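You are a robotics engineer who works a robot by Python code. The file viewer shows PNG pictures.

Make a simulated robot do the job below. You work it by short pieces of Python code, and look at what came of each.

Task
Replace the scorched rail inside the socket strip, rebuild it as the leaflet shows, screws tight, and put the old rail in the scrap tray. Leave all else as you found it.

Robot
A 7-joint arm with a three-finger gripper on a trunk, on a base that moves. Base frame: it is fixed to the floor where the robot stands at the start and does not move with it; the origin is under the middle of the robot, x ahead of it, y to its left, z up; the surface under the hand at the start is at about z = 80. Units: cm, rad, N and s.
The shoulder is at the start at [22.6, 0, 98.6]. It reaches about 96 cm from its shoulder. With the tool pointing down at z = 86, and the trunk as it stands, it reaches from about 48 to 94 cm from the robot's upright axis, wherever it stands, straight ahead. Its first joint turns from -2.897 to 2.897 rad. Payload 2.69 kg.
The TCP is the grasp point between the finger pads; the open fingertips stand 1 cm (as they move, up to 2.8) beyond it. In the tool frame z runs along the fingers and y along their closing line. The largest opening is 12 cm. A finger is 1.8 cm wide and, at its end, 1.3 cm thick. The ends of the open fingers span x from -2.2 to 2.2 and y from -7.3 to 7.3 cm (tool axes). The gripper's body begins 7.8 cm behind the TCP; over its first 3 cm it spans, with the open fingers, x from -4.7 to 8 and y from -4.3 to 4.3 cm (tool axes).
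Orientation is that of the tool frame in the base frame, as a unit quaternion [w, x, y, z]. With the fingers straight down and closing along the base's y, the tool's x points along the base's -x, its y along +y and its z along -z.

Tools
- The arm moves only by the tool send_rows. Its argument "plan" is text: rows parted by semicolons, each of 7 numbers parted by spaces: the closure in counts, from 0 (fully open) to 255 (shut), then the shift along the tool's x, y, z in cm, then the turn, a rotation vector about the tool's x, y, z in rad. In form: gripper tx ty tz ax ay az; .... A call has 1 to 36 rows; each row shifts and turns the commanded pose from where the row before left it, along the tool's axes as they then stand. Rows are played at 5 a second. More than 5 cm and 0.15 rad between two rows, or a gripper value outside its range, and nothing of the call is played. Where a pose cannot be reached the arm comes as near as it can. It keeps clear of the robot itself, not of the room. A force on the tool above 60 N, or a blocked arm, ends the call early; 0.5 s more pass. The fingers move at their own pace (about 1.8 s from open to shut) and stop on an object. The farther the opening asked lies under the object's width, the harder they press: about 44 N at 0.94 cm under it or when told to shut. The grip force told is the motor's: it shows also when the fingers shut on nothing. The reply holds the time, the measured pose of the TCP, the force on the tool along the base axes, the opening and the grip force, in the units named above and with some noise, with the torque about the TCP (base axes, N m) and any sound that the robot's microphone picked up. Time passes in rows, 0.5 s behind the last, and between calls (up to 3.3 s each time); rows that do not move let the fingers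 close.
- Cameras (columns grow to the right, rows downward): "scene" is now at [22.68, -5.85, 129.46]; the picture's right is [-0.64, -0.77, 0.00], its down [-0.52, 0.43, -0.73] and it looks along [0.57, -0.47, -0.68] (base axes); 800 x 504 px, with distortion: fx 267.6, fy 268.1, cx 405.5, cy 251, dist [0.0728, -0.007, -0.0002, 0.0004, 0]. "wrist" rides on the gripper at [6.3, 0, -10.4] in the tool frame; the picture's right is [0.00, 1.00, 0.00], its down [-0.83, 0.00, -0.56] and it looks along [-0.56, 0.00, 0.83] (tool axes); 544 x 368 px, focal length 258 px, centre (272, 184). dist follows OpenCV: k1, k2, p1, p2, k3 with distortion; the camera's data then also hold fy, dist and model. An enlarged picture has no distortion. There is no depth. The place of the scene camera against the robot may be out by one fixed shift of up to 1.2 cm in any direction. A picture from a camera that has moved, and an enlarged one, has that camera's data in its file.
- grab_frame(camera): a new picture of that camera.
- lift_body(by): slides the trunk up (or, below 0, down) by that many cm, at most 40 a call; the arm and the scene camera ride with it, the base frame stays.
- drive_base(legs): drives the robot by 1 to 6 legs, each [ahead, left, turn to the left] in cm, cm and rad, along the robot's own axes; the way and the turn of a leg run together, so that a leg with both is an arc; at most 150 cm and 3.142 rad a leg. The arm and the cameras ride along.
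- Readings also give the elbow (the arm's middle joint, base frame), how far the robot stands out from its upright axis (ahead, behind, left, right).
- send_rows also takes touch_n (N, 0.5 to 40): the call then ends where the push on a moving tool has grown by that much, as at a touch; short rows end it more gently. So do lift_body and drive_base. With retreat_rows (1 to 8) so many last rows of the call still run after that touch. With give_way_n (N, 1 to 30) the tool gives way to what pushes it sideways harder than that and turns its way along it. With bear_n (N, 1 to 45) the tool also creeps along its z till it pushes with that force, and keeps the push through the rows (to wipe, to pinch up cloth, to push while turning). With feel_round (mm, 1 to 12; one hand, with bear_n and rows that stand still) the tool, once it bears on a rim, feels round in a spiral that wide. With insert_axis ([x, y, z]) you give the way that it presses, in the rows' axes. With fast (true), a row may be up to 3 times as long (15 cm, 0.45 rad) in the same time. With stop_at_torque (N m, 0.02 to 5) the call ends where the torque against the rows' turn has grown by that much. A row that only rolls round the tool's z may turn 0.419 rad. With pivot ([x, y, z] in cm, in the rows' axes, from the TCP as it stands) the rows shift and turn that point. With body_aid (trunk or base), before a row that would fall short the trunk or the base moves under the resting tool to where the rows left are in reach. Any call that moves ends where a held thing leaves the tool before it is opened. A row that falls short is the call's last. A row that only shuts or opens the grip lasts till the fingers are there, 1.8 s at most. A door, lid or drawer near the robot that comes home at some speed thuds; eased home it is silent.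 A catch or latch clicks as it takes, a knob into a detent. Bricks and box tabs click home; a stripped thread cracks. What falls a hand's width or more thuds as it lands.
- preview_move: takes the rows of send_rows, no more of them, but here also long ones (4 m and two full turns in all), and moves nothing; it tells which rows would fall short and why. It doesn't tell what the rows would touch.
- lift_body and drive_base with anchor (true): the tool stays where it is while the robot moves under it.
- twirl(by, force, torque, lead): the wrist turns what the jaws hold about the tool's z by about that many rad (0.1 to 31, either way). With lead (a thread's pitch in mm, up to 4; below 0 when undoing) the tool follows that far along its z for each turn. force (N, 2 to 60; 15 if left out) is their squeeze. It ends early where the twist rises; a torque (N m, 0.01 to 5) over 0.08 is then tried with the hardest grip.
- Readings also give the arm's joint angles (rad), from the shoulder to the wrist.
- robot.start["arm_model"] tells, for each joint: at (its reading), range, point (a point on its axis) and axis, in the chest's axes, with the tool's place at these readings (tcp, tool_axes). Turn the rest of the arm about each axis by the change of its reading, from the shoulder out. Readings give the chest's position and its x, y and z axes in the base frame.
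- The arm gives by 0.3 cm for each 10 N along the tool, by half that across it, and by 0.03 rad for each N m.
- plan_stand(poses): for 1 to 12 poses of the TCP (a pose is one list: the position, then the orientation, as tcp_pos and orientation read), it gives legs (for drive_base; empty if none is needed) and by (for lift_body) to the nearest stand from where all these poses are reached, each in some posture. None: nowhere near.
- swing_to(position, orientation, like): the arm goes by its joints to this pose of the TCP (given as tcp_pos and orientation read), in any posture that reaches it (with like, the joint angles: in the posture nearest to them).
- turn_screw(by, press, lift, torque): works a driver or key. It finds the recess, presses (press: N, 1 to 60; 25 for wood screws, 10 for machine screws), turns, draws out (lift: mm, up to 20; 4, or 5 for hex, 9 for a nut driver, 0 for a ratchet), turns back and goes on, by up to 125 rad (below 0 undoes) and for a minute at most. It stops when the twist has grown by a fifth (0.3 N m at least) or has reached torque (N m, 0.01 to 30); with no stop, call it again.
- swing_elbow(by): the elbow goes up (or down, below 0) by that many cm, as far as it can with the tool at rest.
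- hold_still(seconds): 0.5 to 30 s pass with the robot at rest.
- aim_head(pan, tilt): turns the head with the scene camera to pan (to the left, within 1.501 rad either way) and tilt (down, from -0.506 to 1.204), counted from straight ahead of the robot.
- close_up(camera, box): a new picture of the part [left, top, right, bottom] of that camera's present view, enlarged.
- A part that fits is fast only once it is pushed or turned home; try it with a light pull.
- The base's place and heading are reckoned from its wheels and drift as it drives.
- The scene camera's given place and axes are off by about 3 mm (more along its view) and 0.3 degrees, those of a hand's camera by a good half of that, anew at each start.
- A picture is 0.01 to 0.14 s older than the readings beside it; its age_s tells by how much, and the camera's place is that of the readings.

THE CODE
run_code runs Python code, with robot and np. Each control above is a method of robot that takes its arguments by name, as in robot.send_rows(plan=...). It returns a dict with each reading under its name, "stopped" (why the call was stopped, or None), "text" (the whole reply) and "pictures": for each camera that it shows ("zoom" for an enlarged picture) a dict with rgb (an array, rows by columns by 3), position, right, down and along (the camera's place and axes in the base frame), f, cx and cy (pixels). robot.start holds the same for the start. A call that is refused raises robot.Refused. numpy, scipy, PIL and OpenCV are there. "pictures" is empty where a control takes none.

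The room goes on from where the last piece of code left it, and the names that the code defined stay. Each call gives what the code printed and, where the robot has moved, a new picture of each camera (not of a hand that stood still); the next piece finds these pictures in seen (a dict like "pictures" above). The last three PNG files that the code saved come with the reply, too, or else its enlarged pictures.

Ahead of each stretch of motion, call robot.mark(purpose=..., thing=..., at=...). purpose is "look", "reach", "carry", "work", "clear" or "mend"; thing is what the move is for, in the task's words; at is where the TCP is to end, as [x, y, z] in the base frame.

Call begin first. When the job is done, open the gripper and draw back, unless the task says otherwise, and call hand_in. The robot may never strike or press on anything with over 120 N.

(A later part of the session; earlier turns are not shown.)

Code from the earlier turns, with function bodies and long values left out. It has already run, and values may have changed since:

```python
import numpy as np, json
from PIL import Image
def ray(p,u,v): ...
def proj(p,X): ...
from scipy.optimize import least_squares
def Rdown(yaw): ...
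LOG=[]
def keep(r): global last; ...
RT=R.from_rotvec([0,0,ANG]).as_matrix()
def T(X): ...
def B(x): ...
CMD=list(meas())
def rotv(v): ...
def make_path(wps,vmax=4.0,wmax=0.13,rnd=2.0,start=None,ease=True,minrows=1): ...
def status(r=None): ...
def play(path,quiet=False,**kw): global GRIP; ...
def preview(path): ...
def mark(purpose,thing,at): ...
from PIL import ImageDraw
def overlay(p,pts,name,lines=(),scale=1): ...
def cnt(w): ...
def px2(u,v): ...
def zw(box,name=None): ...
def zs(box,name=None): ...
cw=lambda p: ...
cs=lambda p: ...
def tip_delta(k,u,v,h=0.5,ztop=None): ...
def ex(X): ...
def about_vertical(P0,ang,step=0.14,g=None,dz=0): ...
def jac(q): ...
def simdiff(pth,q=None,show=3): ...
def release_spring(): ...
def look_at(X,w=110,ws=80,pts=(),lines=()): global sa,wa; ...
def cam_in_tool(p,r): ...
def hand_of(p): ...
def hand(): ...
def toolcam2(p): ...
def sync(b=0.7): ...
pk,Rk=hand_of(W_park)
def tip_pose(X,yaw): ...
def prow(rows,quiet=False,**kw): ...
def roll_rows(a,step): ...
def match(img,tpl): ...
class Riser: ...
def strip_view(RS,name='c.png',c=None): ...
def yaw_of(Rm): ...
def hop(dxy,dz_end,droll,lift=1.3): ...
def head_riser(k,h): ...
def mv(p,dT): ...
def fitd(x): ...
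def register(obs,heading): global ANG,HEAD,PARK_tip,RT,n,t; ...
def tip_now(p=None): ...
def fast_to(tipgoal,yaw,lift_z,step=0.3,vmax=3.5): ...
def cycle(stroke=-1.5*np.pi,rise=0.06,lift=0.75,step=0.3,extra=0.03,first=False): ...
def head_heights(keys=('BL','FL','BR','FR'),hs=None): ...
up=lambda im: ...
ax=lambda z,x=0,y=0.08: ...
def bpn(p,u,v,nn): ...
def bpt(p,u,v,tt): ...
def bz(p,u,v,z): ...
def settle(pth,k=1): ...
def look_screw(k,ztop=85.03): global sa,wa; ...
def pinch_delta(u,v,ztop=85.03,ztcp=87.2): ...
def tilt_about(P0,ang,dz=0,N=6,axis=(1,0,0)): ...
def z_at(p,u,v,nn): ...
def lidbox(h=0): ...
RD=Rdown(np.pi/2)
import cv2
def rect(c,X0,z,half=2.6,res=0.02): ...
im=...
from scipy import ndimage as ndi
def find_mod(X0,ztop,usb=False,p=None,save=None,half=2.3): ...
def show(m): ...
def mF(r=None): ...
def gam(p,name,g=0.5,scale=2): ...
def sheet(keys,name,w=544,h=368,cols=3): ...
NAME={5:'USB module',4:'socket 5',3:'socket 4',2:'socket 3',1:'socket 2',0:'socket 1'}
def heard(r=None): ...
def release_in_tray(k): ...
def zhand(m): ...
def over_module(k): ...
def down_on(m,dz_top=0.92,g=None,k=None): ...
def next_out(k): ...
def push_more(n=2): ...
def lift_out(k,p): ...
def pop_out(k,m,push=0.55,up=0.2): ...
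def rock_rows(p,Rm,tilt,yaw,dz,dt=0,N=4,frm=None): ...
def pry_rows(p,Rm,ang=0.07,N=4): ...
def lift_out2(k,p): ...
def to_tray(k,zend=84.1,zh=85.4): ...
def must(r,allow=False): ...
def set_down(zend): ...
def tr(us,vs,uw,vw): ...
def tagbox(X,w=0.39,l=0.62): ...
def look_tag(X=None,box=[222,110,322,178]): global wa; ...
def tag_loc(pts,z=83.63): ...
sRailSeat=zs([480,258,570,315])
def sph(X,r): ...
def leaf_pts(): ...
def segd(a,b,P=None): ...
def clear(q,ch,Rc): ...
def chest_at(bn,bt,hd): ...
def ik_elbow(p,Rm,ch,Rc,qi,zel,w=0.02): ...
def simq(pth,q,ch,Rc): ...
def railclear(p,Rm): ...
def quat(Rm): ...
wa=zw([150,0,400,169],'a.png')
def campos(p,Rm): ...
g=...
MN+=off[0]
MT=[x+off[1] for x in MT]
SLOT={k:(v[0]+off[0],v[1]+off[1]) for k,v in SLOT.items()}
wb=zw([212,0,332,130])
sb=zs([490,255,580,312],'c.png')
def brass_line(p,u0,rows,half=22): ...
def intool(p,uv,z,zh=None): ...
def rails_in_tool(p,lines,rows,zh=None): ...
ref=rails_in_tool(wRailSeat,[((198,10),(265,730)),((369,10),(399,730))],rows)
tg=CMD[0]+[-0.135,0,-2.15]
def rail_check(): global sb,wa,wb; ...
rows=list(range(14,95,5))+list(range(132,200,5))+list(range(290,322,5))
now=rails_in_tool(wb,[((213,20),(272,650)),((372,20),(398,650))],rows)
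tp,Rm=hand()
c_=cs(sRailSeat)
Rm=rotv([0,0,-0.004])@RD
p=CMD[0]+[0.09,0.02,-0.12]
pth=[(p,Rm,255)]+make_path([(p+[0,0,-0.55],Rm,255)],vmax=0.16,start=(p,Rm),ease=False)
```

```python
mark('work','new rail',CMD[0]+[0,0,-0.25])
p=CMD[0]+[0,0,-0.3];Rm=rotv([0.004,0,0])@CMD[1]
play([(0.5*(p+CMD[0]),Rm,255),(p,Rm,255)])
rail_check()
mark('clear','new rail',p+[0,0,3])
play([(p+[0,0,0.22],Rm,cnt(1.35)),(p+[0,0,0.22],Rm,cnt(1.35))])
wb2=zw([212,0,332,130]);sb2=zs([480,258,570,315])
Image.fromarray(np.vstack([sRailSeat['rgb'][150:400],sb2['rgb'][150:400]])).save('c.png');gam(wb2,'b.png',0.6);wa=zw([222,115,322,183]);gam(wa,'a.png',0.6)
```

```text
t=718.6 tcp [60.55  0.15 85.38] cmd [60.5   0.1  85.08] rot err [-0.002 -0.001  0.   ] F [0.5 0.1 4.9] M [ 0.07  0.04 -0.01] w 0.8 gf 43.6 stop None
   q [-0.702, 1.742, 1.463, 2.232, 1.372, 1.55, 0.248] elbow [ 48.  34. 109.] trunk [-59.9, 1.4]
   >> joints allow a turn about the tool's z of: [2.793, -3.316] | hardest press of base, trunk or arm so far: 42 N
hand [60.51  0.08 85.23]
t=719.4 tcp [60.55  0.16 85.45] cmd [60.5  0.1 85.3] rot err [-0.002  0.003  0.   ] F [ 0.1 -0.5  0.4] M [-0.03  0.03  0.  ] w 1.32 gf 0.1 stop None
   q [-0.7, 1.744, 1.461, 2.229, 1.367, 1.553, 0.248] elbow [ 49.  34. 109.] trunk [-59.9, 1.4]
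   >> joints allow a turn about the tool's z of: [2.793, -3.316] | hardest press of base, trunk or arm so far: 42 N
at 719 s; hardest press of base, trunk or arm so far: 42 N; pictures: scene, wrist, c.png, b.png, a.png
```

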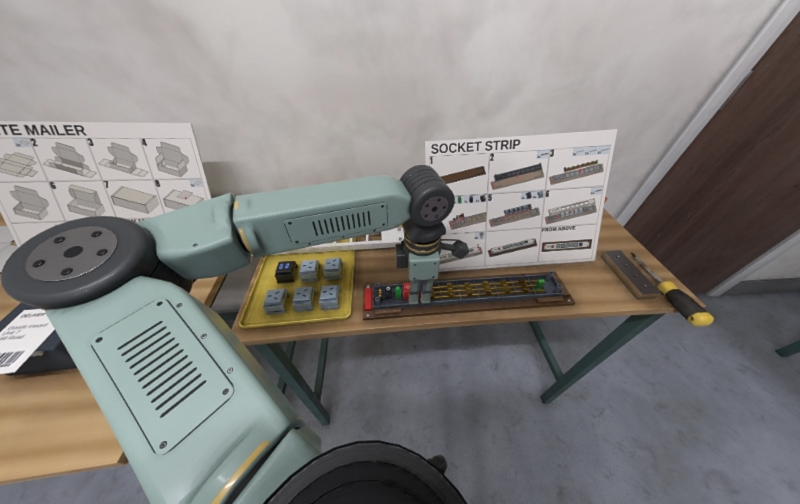

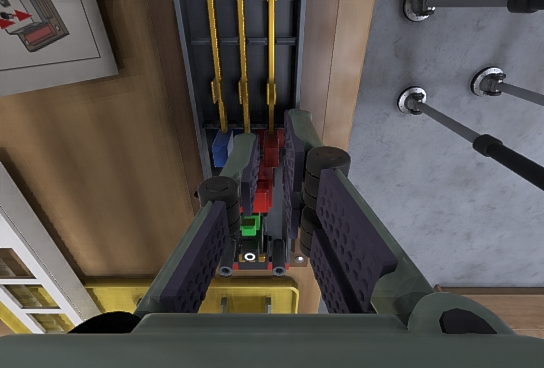

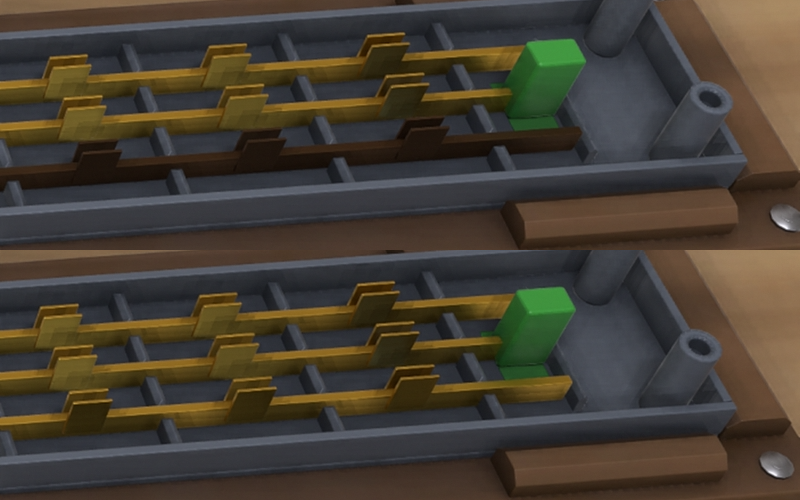

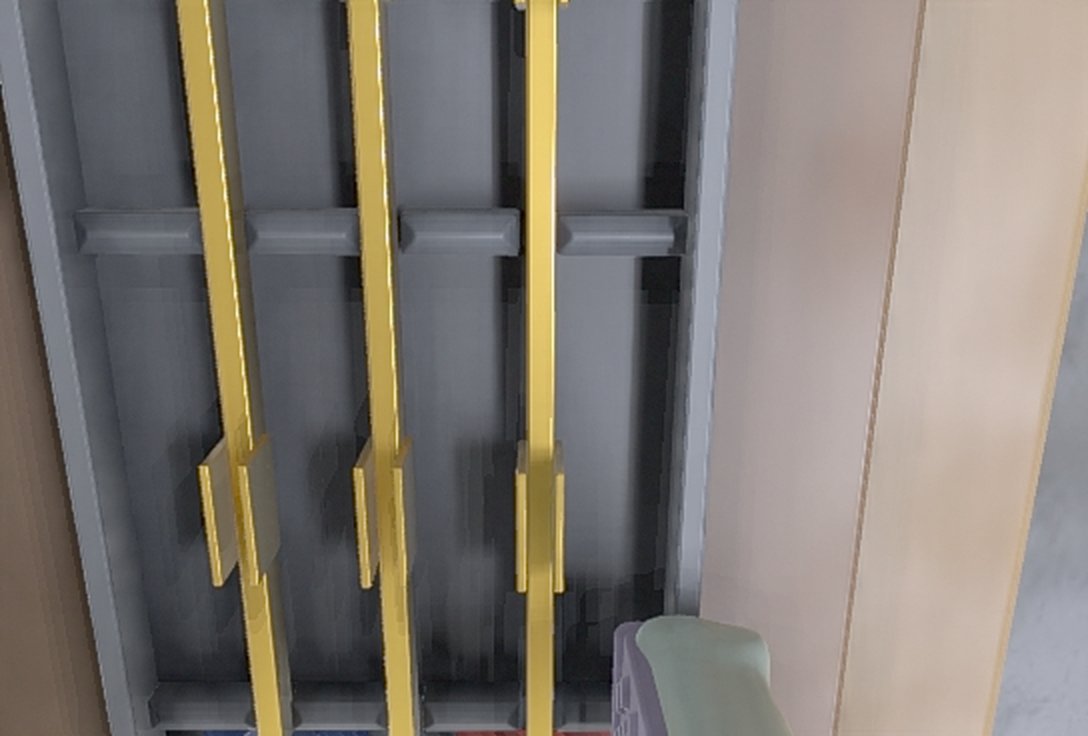

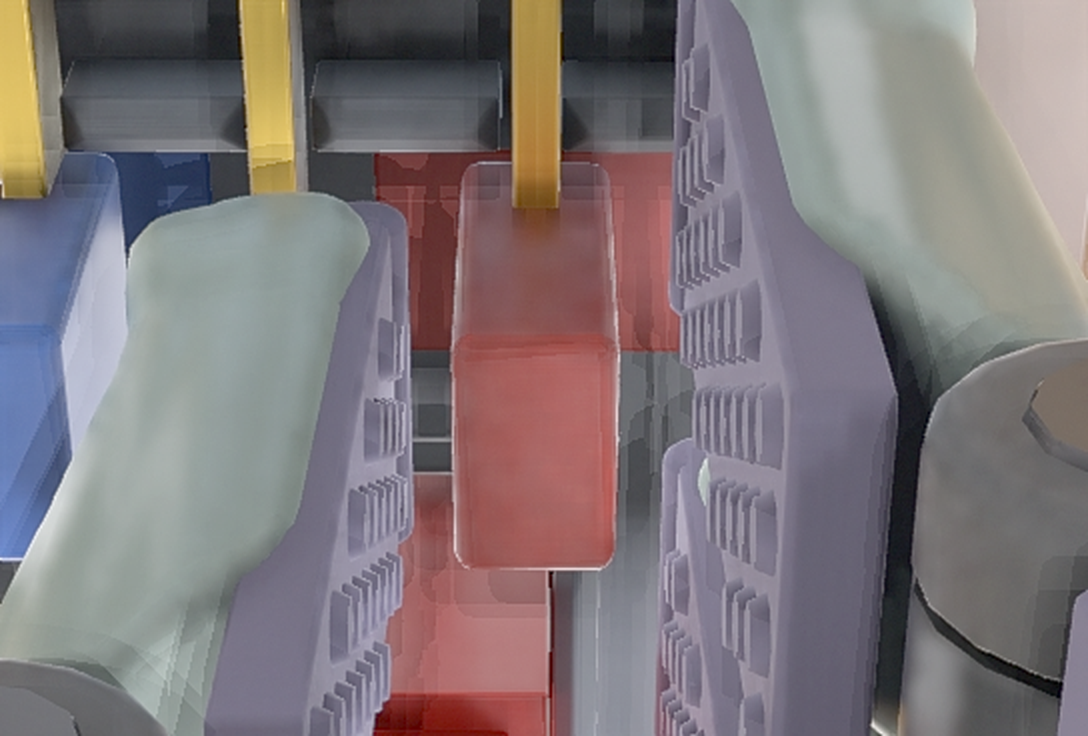

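```python
ZT=83.68
def fetch(k,first=False):
    tg=np.array([SLOT[k][0]-0.05,SLOT[k][1]-0.4,87.3]);mark('reach',NAME[k],np.r_[tg[:2],ZT+0.92])
    a=CMD[0].copy()
    wps=[(np.r_[a[:2],88.6],RD,None),(np.array([62,max(a[1]+6,6),89.3]),RD,cnt(5.7)),(np.r_[tg[0],tg[1]-1.5,88.8],RD,cnt(5.7)),(tg,RD,cnt(5.7))]
    must(play(make_path(wps,vmax=4.0,rnd=1.4),quiet=True))
    m=find_mod(SLOT[k],ZT,k==5);show(m)
    m=down_on(m,g=cnt(5.3),k=k);must(last)
    d=m['R']@(m['loc']-np.array([m['loc'][0],0.06,0]));d[2]=ZT+0.92-zhand(m);assert np.abs(d).max()<0.4,d
    p=CMD[0]+d;Rm=CMD[1].copy()
    must(play([(p,Rm,cnt(4.8)),(p,Rm,GH),(p,Rm,GH)],quiet=True))
    m=find_mod(SLOT[k],ZT,k==5);show(m);print('  w',last['gripper_width'],last['grip_force'],'top below tcp %.2f'%(zhand(m)-ZT));assert last['gripper_width']>4.2
    HELD['h']=zhand(m)-ZT;HELD['m']=m
    return m
GH=cnt(3.6);HELD={}
def bring(k):
    hv=np.array([MN+0.08,MT[k]-0.4-0.55,87.5]);mark('carry',NAME[k],[MN+0.08,MT[k]-0.4,85.47])
    a=CMD[0].copy()
    wps=[(np.r_[a[:2],89.6],RD,None),(np.array([0.5*(a[0]+62),a[1]-5,91.2]),RD,None),(np.array([62,6,91.3]),RD,None),(np.r_[hv[0],hv[1]+0.5,91.2],RD,None),(np.r_[hv[0],hv[1]-0.2,89.5],RD,None),(hv,RD,None)]
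    pth=make_path(wps,vmax=3.6,rnd=1.2)
    pth=pth[:-2]+make_path([(hv,RD,None)],vmax=1.0,start=pth[-3][:2],ease=False)
    must(play(pth,quiet=True));assert last['gripper_width']>4.2
    return pth
m=fetch(0)
```

```text
module [71.18 19.59 83.68] ang -0.001 scale 0.996 in tool [-0.43  0.07  3.67] dyaw -0.006 hand [71.25 19.15 87.35]
  module [71.29 19.74 83.68] ang -0.002 scale 0.998 in tool [-0.37 -0.01  0.83] dyaw 0.002 hand [71.27 19.36 84.51]
  z above top 0.85 None
  module [71.26 19.72 83.68] ang -0.006 scale 1.012 in tool [-0.5   0.06  1.02] dyaw -0.002 hand [71.32 19.22 84.7 ]
  w 4.4 33.3 top below tcp 0.89
at 724 s; hardest press of base, trunk or arm so far: 42 N; pictures: scene, wrist, 936_zoom.png, 939_zoom.png, 942_zoom.png
```

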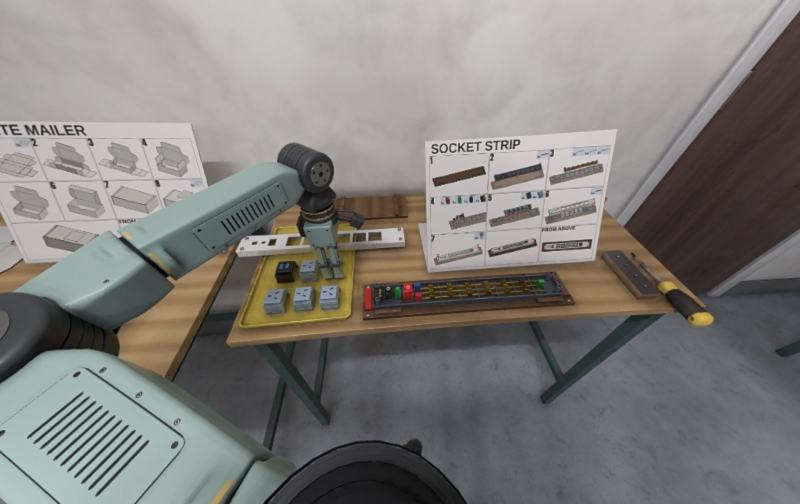

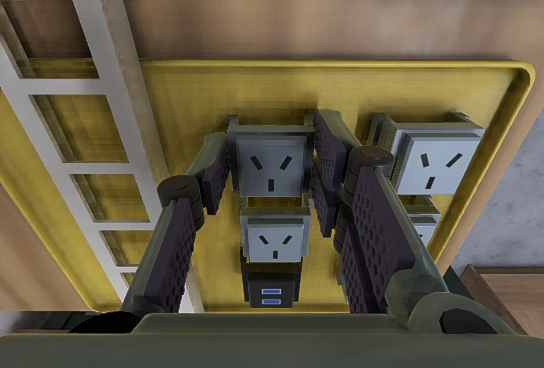

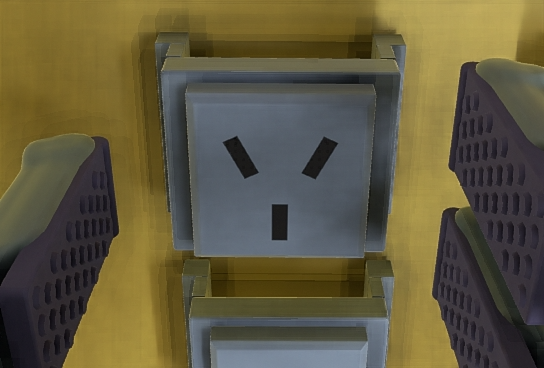

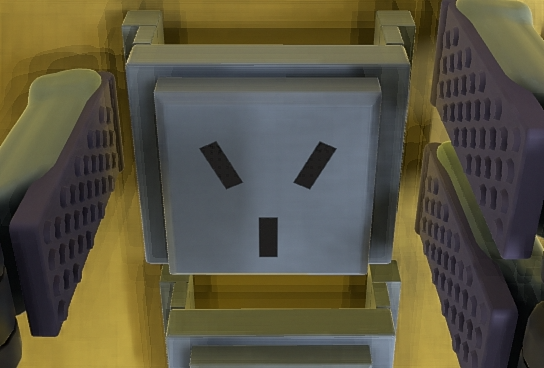

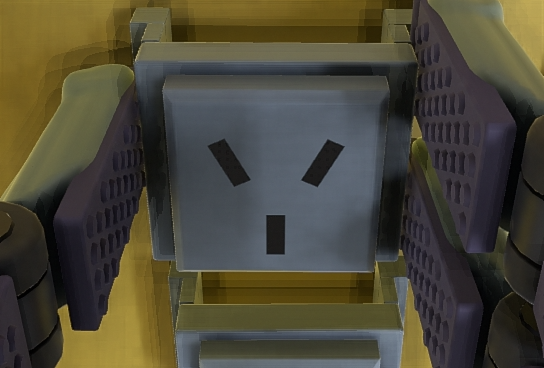

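```python
pth=bring(0);print(np.round([x[0] for x in pth],1).tolist())
def rect_tool(p,z,x0,x1,y0,y1,res=0.01):
    """top view in the hand's heading: rows = x (from x0), columns = y"""
    tp,Rm=hand_of(p);c=cw(p);Rv=Rdown(yaw_of(Rm))
    xs=np.arange(x0,x1,res);ys=np.arange(y0,y1,res);Y,X=np.meshgrid(ys,xs)
    P=tp[None,None,:]+X[...,None]*Rv[:,0]+Y[...,None]*Rv[:,1];P[...,2]=z
    D=P.reshape(-1,3)@RT.T-c['position'];w=D@c['along']
    u=(c['cx']+c['f']*(D@c['right'])/w).reshape(X.shape).astype(np.float32);v=(c['cy']+c['f']*(D@c['down'])/w).reshape(X.shape).astype(np.float32)
    return cv2.remap(c['rgb'],u,v,cv2.INTER_CUBIC),xs,ys
pz=zw([202,0,342,135])
im,xs,ys=rect_tool(pz,81.6,0.5,7,-3,3)
g=im.astype(float).mean(-1);prof=np.c_[g[:,(ys>-0.95)&(ys<-0.45)],g[:,(ys>0.55)&(ys<1.0)]].mean(1)
gr=np.abs(ndi.gaussian_filter1d(prof,1.5,order=1))
I=Image.fromarray(im);D=ImageDraw.Draw(I);D.line([(10+30*a,i) for i,a in enumerate(gr)],fill=(255,0,0));I.save('a.png');gam(pz,'b.png',0.6)
from scipy.signal import find_peaks
pk=find_peaks(gr,height=0.3)[0];print([(round(xs[i],2),round(gr[i],1)) for i in pk]);print(hand_of(pz)[0])
m=find_mod([CMD[0][0],CMD[0][1]+0.45],hand()[0][2]-HELD['h']);show(m)
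```

```text
t=726.3 tcp [63.57  8.83 91.43] cmd [63.57  8.83 91.43] rot err [0. 0. 0.] F [ 1.1 -0.8 -0.2] M [-0.    0.01 -0.02] w 3.58 gf 0.1 stop stopped in row 8: the held thing left the tool; the commanded pose is now the measured one
   q [-0.895, 1.794, 1.339, 2.119, 1.267, 1.653, 0.513] elbow [ 43.  38. 111.] trunk [-60.1, 1.3]
   >> joints allow a turn about the tool's z of: [2.443, -3.665] | hardest press of base, trunk or arm so far: 42 N | stopped in row 8: the held thing left the tool; the commanded pose is now the measured one
Traceback (most recent call last):
  File "code191", line 2, in <module>
    pth=bring(0);print(np.round([x[0] for x in pth],1).tolist())
  File "code190", line 23, in bring
    must(play(pth,quiet=True));assert last['gripper_width']>4.2
    ~~~~^^^^^^^^^^^^^^^^^^^^^^
  File "code160", line 3, in must
    if r['stopped'] and not allow: status(r);raise Exception('stopped: '+r['stopped'])
                                             ^^^^^^^^^^^^^^^^^^^^^^^^^^^^^^^^^^^^^^^^^
Exception: stopped: stopped in row 8: the held thing left the tool; the commanded pose is now the measured one
at 726 s; hardest press of base, trunk or arm so far: 42 N; pictures: scene, wrist
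```

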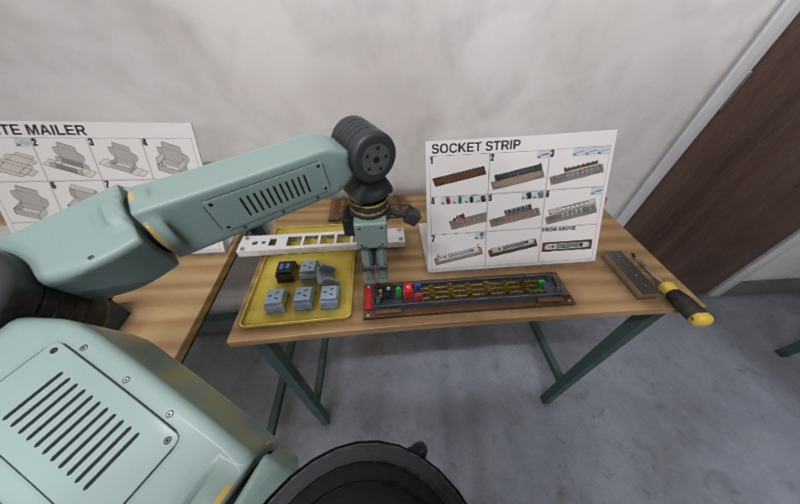

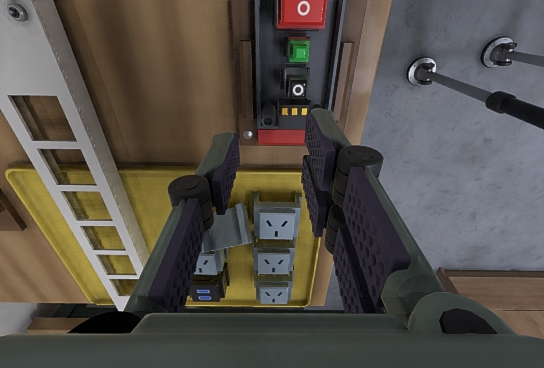

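```python
print(LOG[-1]['text'])
sF=zs([290,245,360,289],'a.png');wF=zw([180,185,290,259]);gam(wF,'b.png',0.7)
sG=zs([245,235,365,311],'c.png')
```

```text
time_s: 726.3
tcp_pos: [62.14, -16.05, 91.43]
orientation: [0.004, -0.559, 0.829, 0.001]
wrist_force: [0.7, -1.1, -0.2]
torque: [0.0, 0.01, -0.02]
gripper_width: 3.58
grip_force: 0.1
joint angles: [-0.895, 1.794, 1.339, 2.119, 1.267, 1.653, 0.513]
elbow: [54.03, 18.9, 111.11]
joints allow a turn about the tool's z of: [2.443, -3.665]
trunk travel left (down, up): [-60.1, 1.3]
robot x, y, heading: [3.1, 2.55, -0.178]
stands out: [65.9, 30.6, 31.4, 30.6]
chest position: [15.58, 0.38, 102.28]
chest axes: [[0.9837, -0.18, 0.0], [0.18, 0.9837, 0.0002], [-0.0001, -0.0002, 1.0]]
head pan, tilt: [-0.3, 0.801]
hardest press of base, trunk or arm so far: 42 N
stopped in row 8: the held thing left the tool; the commanded pose is now the measured one
at 726 s; hardest press of base, trunk or arm so far: 42 N; pictures: a.png, b.png, c.png
```

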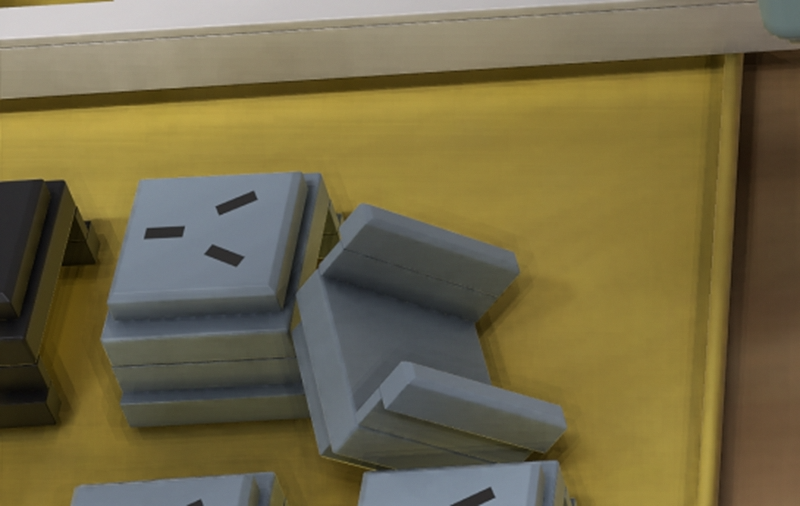

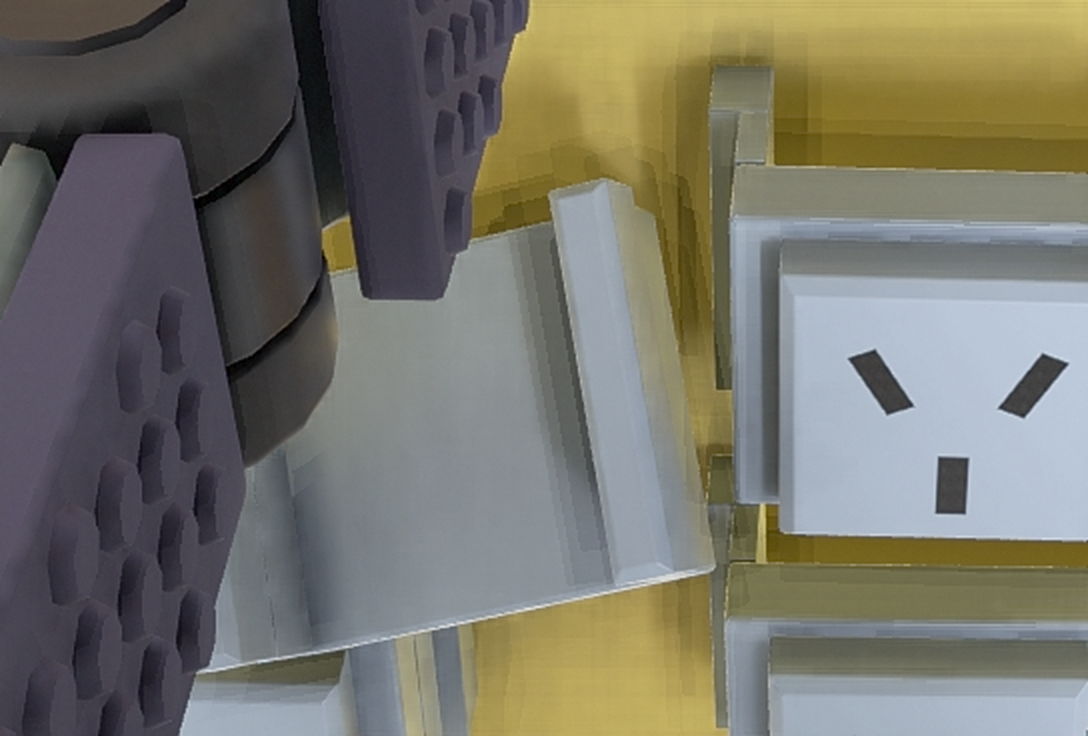

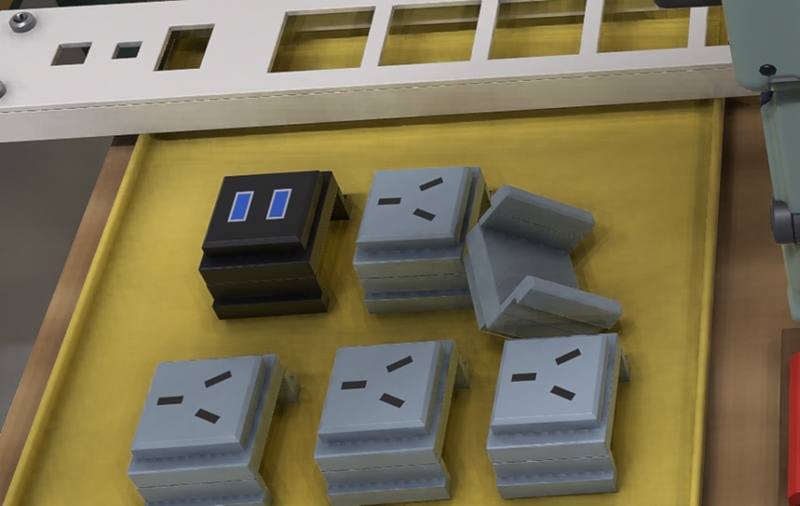

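```python
def box(a,b0,b1,z0,z1):
    P=np.array([[b,s*a,z] for z in (z0,z1) for b,s in ((b0,-1),(b0,1),(b1,1),(b1,-1))])
    return [P[[0,1,2,3,0]],P[[4,5,6,7,4]]]+[P[[i,i+4]] for i in range(4)]
MODEL=box(1.93,1.85,2.45,0,0.6)+box(1.93,-2.45,-1.85,0,0.6)+box(1.98,-2.2,2.2,2.05,2.7)+box(1.72,-1.72,1.72,2.7,3.3)
def place(X,Rm):return [L@Rm.T+X for L in MODEL]
ups={}
for k in (1,2,3,4):
    m=find_mod(SLOT[k],ZT,p=sG,half=2.6) if False else None
c_=cs(sG)
for k,pt in ((3,[(390,201),(431,184),(424,215)]),(1,[(524,377),(568,357),(565,393)]),(2,[(354,385),(399,364),(392,400)]),(4,[(170,400),(218,378),(207,416)])):
    P=np.array([bz(c_,u,v,ZT) for u,v in pt]);ups[k]=(P[0]*0.525+0.5*(P[1]+P[2])*0.83)/1.355;print(k,ups[k].round(2))
# fallen one: foot soles. model coordinates (b,a,z)
cF,cWf=cs(sF),cw(wF)
obs=[(cF,(364,204),(2.4,1.93,0)),(cF,(516,251),(2.4,-1.93,0)),(cF,(411,362),(-1.9,1.93,0)),(cF,(563,407),(-1.9,-1.93,0)),
     (cWf,px2(556,190),(-1.9,-1.93,0)),(cWf,px2(606,180),(-2.4,-1.93,0)),(cWf,px2(617,583),(-1.9,1.93,0)),(cWf,px2(668,572),(-2.4,1.93,0)),
     (cF,(319,455),(-2.2,1.98,2.7)),(cF,(296,296),(2.2,1.98,2.7))]
best=None
for flip in (1,):
    def f(x):
        Rm=rotv([0,0,x[3]])@rotv([x[4],0,0])@rotv([0,x[5],0])
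        return np.concatenate([(proj(c,B(Rm@(np.array(p)*[1,-1,1])+x[:3]))-uv) for c,uv,p in obs])
    s=least_squares(f,[69,19.5,83.8,0.2,-2.7,0]);print(s.x.round(2),s.fun.round(0))
x=s.x;RF=rotv([0,0,x[3]])@rotv([x[4],0,0])@rotv([0,x[5],0]);XF=x[:3].copy()
ls=place(XF,RF)+place(ups[3]-[0,0,3.3],np.eye(3))+place(ups[1]-[0,0,3.3],np.eye(3))
overlay(cF,[],'a.png',ls);overlay(cWf,[],'b.png',ls,2)
allp=np.vstack(place(XF,RF));print(allp.min(0),allp.max(0))
```

```text
3 [71.03 25.2  83.68]
1 [62.85 19.51 83.68]
2 [63.05 25.02 83.68]
4 [62.99 30.84 83.68]
[68.24 19.55 83.7   0.31 -2.32  0.03] [ 2. -2.  5.  4. -6. -2.  2.  1. -2. -2. -3. -2.  2.  1.  2.  1.  4.  2. -8. -3.]
[65.195 17.606 80.158] [70.991 23.487 85.163]
at 726 s; hardest press of base, trunk or arm so far: 42 N; pictures: a.png, b.png
```

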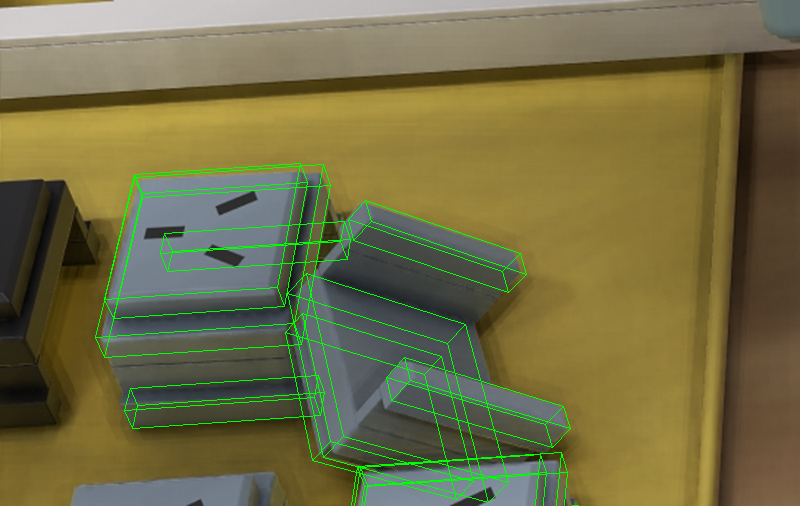

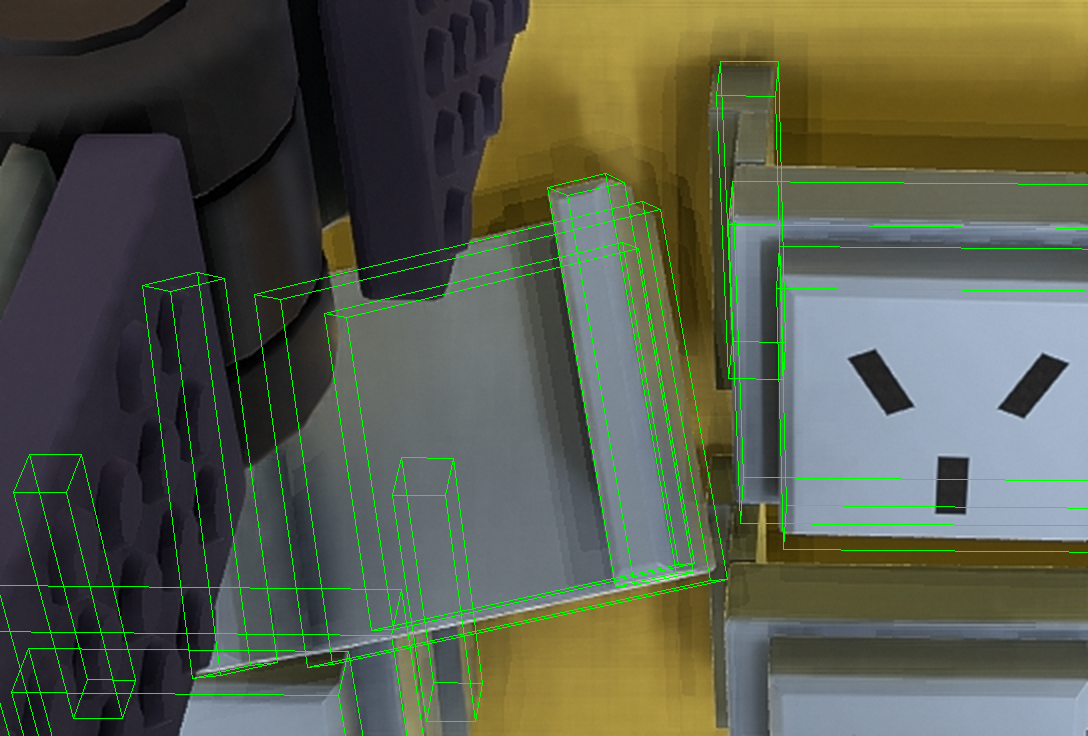

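```python
def legpose(XF,RF,back=0):
    Rt=np.column_stack([-RF[:,2],-RF[:,0],RF[:,1]]);return XF+RF@np.array([2.23,-2.98-back,-0.6]),Rt
RF0=rotv([0,0,x[3]])@rotv([x[4],0,0]);
pL,RLg=legpose(XF,RF0,3.5);print(pL,RLg.round(2))
chA=T(last['chest position']);RcA=RT.T@np.array(last['chest axes']).T;qn=np.array(last['joint angles'])
pth=make_path([(np.array([65,17,93]),rotv([0,0,0.2])@rotv([-0.45,0,0])@RD,cnt(2.2)),(legpose(XF,RF0,6)[0],RLg,cnt(1.9)),(pL,RLg,None)],vmax=3,wmax=0.12,rnd=1.5)
qs=simq(pth,qn,chA,RcA);print(len(pth),qs[-1].round(2),clear(qs[-1],chA,RcA)[1][3].round(0),(3.34-abs(qs[:,0])-qs[:,1]).min())
preview(pth)
mark('mend',NAME[0],legpose(XF,RF0)[0])
must(play(settle(pth)))
wa=zw([182,60,362,182]);overlay(cw(wa),[],'a.png',place(XF,RF),2)
```

```text
[69.157 23.999 88.862] [[ 0.22 -0.95  0.21]
 [-0.7  -0.31 -0.65]
 [ 0.68 -0.   -0.73]]
10 [-1.28  1.32  1.25  1.78  1.14  1.51  0.95] [30. 43. 94.] 0.5974620081324375
every row is in reach
t=728.8 tcp [69.03 23.86 88.84] cmd [69.16 24.   88.86] rot err [ 0.001  0.001 -0.002] F [-0.9  0.7  0.6] M [ 0.   -0.01  0.  ] w 1.9 gf 0.1 stop None
   q [-1.279, 1.316, 1.257, 1.782, 1.14, 1.506, 0.949] elbow [30. 43. 94.] trunk [-60.1, 1.3]
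   >> joints allow a turn about the tool's z of: [2.094, -4.363] | hardest press of base, trunk or arm so far: 42 N
at 729 s; hardest press of base, trunk or arm so far: 42 N; pictures: scene, wrist, a.png
```

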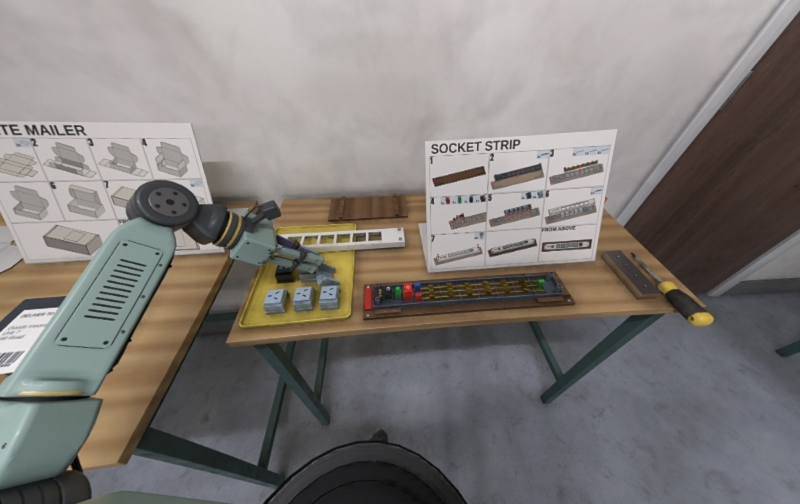

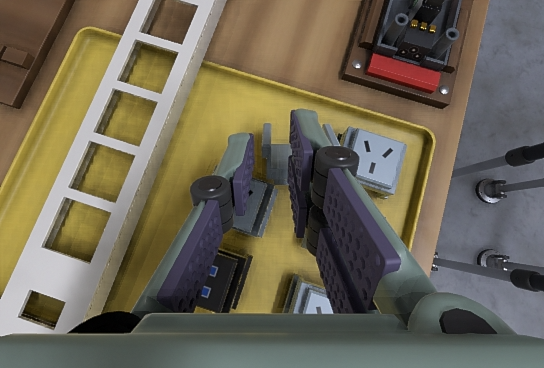

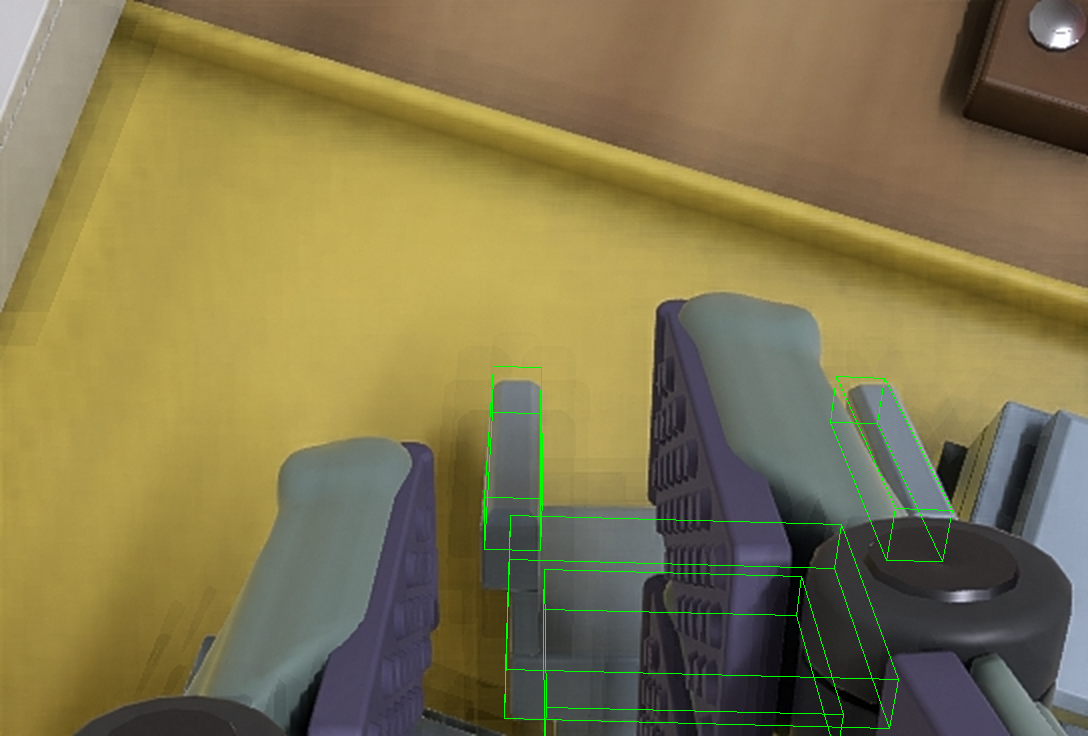

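```python
status()
```

```text
t=728.8 tcp [69.03 23.86 88.84] cmd [69.16 24.   88.86] rot err [ 0.001  0.001 -0.002] F [-0.9  0.7  0.6] M [ 0.   -0.01  0.  ] w 1.9 gf 0.1 stop None
   q [-1.279, 1.316, 1.257, 1.782, 1.14, 1.506, 0.949] elbow [30. 43. 94.] trunk [-60.1, 1.3]
   >> joints allow a turn about the tool's z of: [2.094, -4.363] | hardest press of base, trunk or arm so far: 42 N
at 729 s; hardest press of base, trunk or arm so far: 42 N; pictures: none, as the robot has not moved
```

```python
print(len(MODEL),[np.array(m).shape for m in MODEL])
wa=zw([182,60,362,182],'a.png')
sa=zs([180,180,330,275],'b.png')
pw=robot.grab_frame(camera='wrist')['pictures']['wrist'];gam(pw,'c.png',0.7)
```

```text
24 [(5, 3), (5, 3), (2, 3), (2, 3), (2, 3), (2, 3), (5, 3), (5, 3), (2, 3), (2, 3), (2, 3), (2, 3), (5, 3), (5, 3), (2, 3), (2, 3), (2, 3), (2, 3), (5, 3), (5, 3), (2, 3), (2, 3), (2, 3), (2, 3)]
at 729 s; hardest press of base, trunk or arm so far: 42 N; pictures: a.png, b.png, c.png
```

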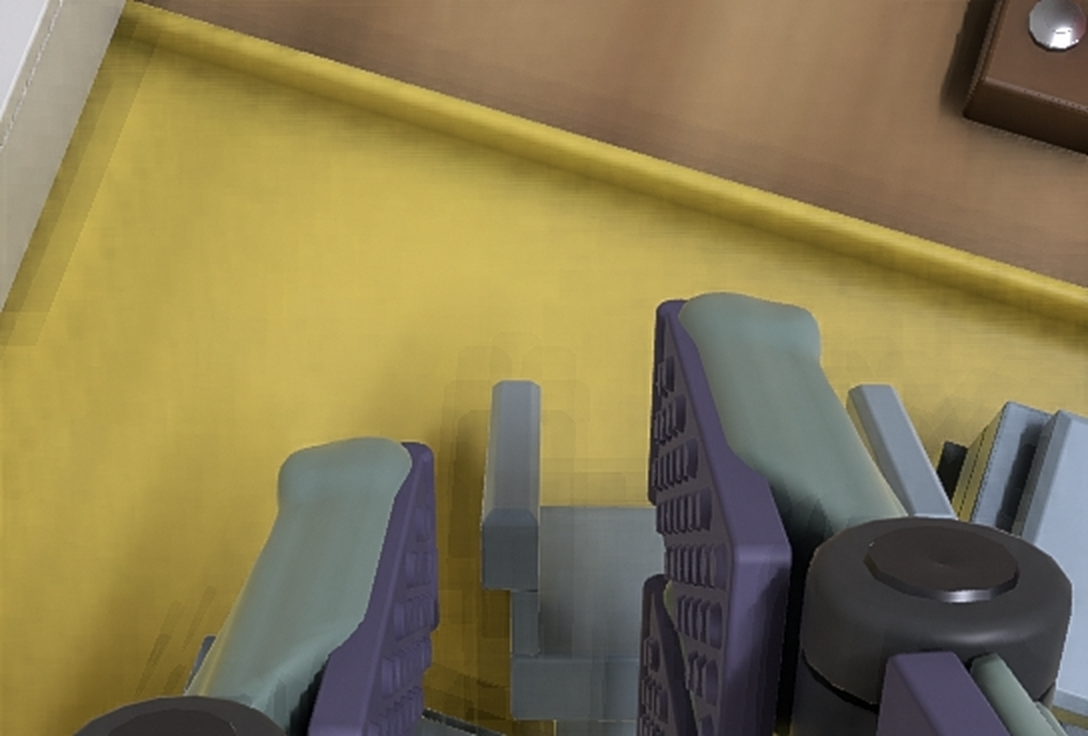

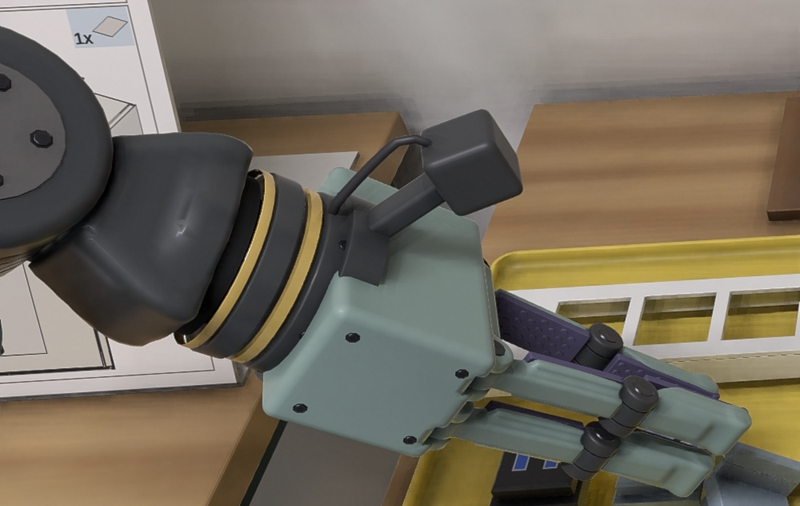

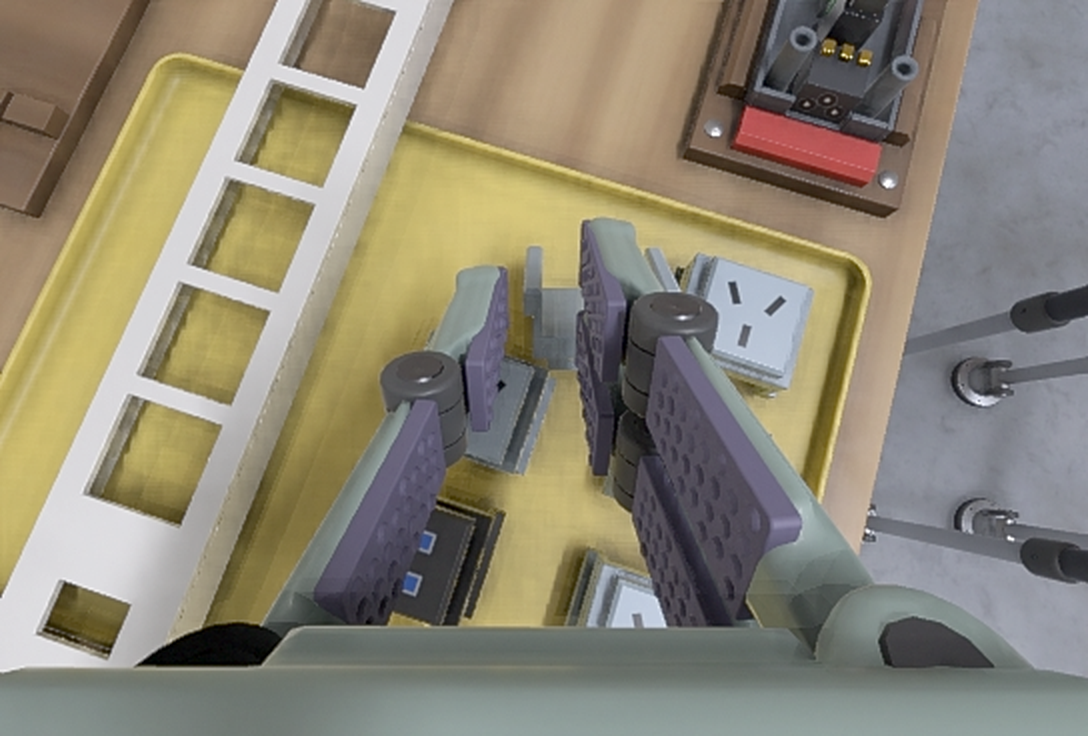

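```python
def toolray(p,u,v,half=True):
    tp,Rm=hand_of(p)
    if half:u,v=px2(u,v)
    o,d=ray(cw(p),u,v);return Rm.T@(T(o)-tp),Rm.T@T(d)
def atz(p,u,v,z,half=True):
    o,d=toolray(p,u,v,half);return o+d*(z-o[2])/d[2]
print('cam',toolray(wa,544,368))
for z in (2.6,2.75):
    print(z,'single tip',atz(wa,428,445,z).round(2),'paired tip',atz(wa,662,302,z).round(2),'inner paired tip',atz(wa,648,578,z).round(2),'outer paired inner edge',atz(wa,650,502,z).round(2),'single lower',atz(wa,437,625,z).round(2))
for zf in (7.8,8.0,8.2,8.4):
    print(zf,'far back',atz(wa,515.5,381,zf).round(2),'far front',atz(wa,872,386,zf).round(2),'near bottom',atz(wa,511,519,zf-3.9).round(2),'foot top',atz(wa,511,590,zf-3.9).round(2),'bridge near',atz(wa,560,657,zf-3.9).round(2),'bridge far',atz(wa,560,506,zf).round(2),'shoulder',atz(wa,560,720,zf-3.9).round(2), 'in',atz(wa,539,550,zf-3.9).round(2),'out',atz(wa,482,550,zf-3.9).round(2))
wb=zw([235,95,355,195],'a.png')
```

```text
cam (array([  6.385,   0.07 , -10.392]), array([-0.342,  0.002,  0.94 ]))
2.6 single tip [ 0.94 -0.93  2.6 ] paired tip [2.23 1.09 2.6 ] inner paired tip [-0.38  1.08  2.6 ] outer paired inner edge [0.39 1.07 2.6 ] single lower [-0.89 -0.92  2.6 ]
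2.75 single tip [ 0.88 -0.94  2.75] paired tip [2.18 1.1  2.75] inner paired tip [-0.46  1.09  2.75] outer paired inner edge [0.33 1.08 2.75] single lower [-0.97 -0.93  2.75]
7.8 far back [-0.41 -0.24  7.8 ] far front [-0.46  4.11  7.8 ] near bottom [-0.4  -0.23  3.9 ] foot top [-1.2  -0.23  3.9 ] bridge near [-2.    0.28  3.9 ] bridge far [-2.06  0.32  7.8 ] shoulder [-2.8   0.29  3.9 ] in [-0.74  0.05  3.9 ] out [-0.74 -0.53  3.9 ]
8.0 far back [-0.48 -0.24  8.  ] far front [-0.53  4.15  8.  ] near bottom [-0.49 -0.23  4.1 ] foot top [-1.31 -0.24  4.1 ] bridge near [-2.12  0.28  4.1 ] bridge far [-2.15  0.32  8.  ] shoulder [-2.93  0.29  4.1 ] in [-0.84  0.05  4.1 ] out [-0.84 -0.53  4.1 ]
8.2 far back [-0.56 -0.25  8.2 ] far front [-0.61  4.2   8.2 ] near bottom [-0.59 -0.24  4.3 ] foot top [-1.41 -0.24  4.3 ] bridge near [-2.24  0.29  4.3 ] bridge far [-2.25  0.32  8.2 ] shoulder [-3.06  0.29  4.3 ] in [-0.94  0.05  4.3 ] out [-0.94 -0.54  4.3 ]
8.4 far back [-0.63 -0.25  8.4 ] far front [-0.68  4.24  8.4 ] near bottom [-0.68 -0.24  4.5 ] foot top [-1.52 -0.25  4.5 ] bridge near [-2.36  0.29  4.5 ] bridge far [-2.34  0.33  8.4 ] shoulder [-3.19  0.3   4.5 ] in [-1.04  0.05  4.5 ] out [-1.04 -0.55  4.5 ]
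at 729 s; hardest press of base, trunk or arm so far: 42 N; pictures: a.png
```

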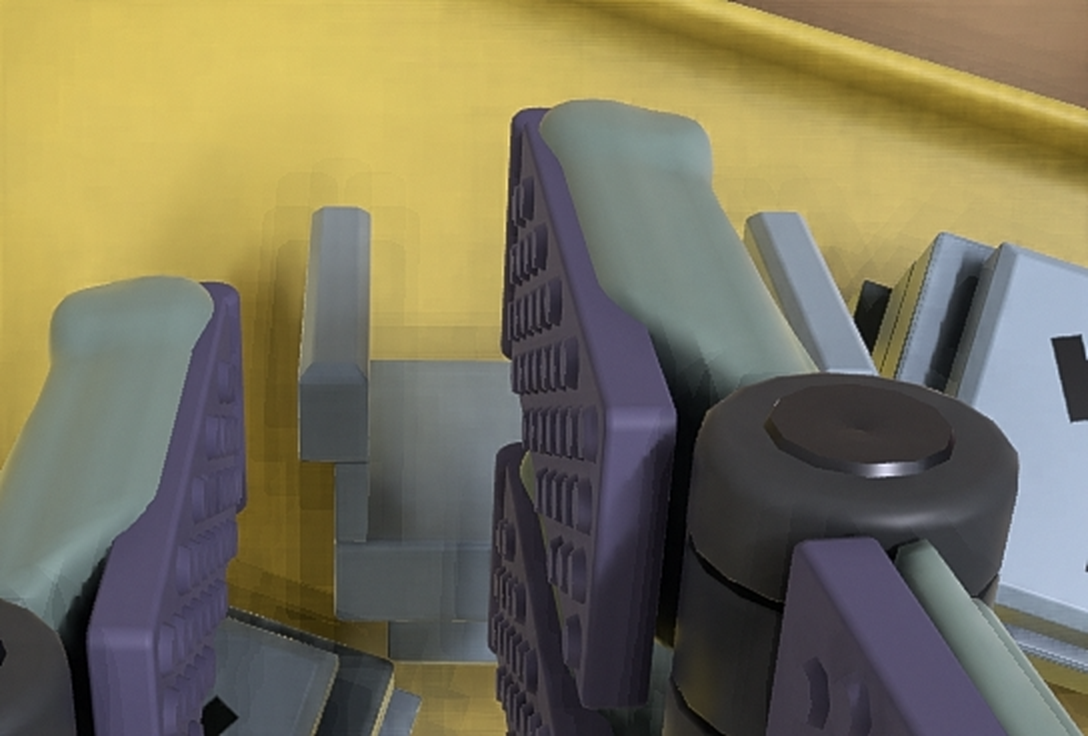

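```python
pf=CMD[0]+CMD[1]@np.array([0.0,-0.3,3.2])
mark('reach','fallen socket module',pf)
h0=hand()
p1=CMD[0]+CMD[1]@np.array([0.3,-0.30,1.9])
r=must(play(make_path([(p1,None,cnt(1.9))],vmax=0.7),touch_n=3.5))
h1=hand();print(h0[1].T@(h1[0]-h0[0]))
wc=zw([235,95,355,215],'a.png')
wd=zw([212,70,392,250],'b.png')
```

```text
t=730.2 tcp [69.78 22.51 87.68] cmd [69.9  22.65 87.67] rot err [ 0.001  0.001 -0.002] F [ 0.7 -0.1  0.2] M [-0.01 -0.03  0.01] w 1.9 gf 0.0 stop None
   q [-1.257, 1.302, 1.278, 1.791, 1.164, 1.477, 0.935] elbow [31. 43. 94.] trunk [-60.1, 1.3]
   >> joints allow a turn about the tool's z of: [2.094, -4.538] | hardest press of base, trunk or arm so far: 42 N
[ 0.334 -0.303  1.929]
at 730 s; hardest press of base, trunk or arm so far: 42 N; pictures: scene, wrist, a.png, b.png
```

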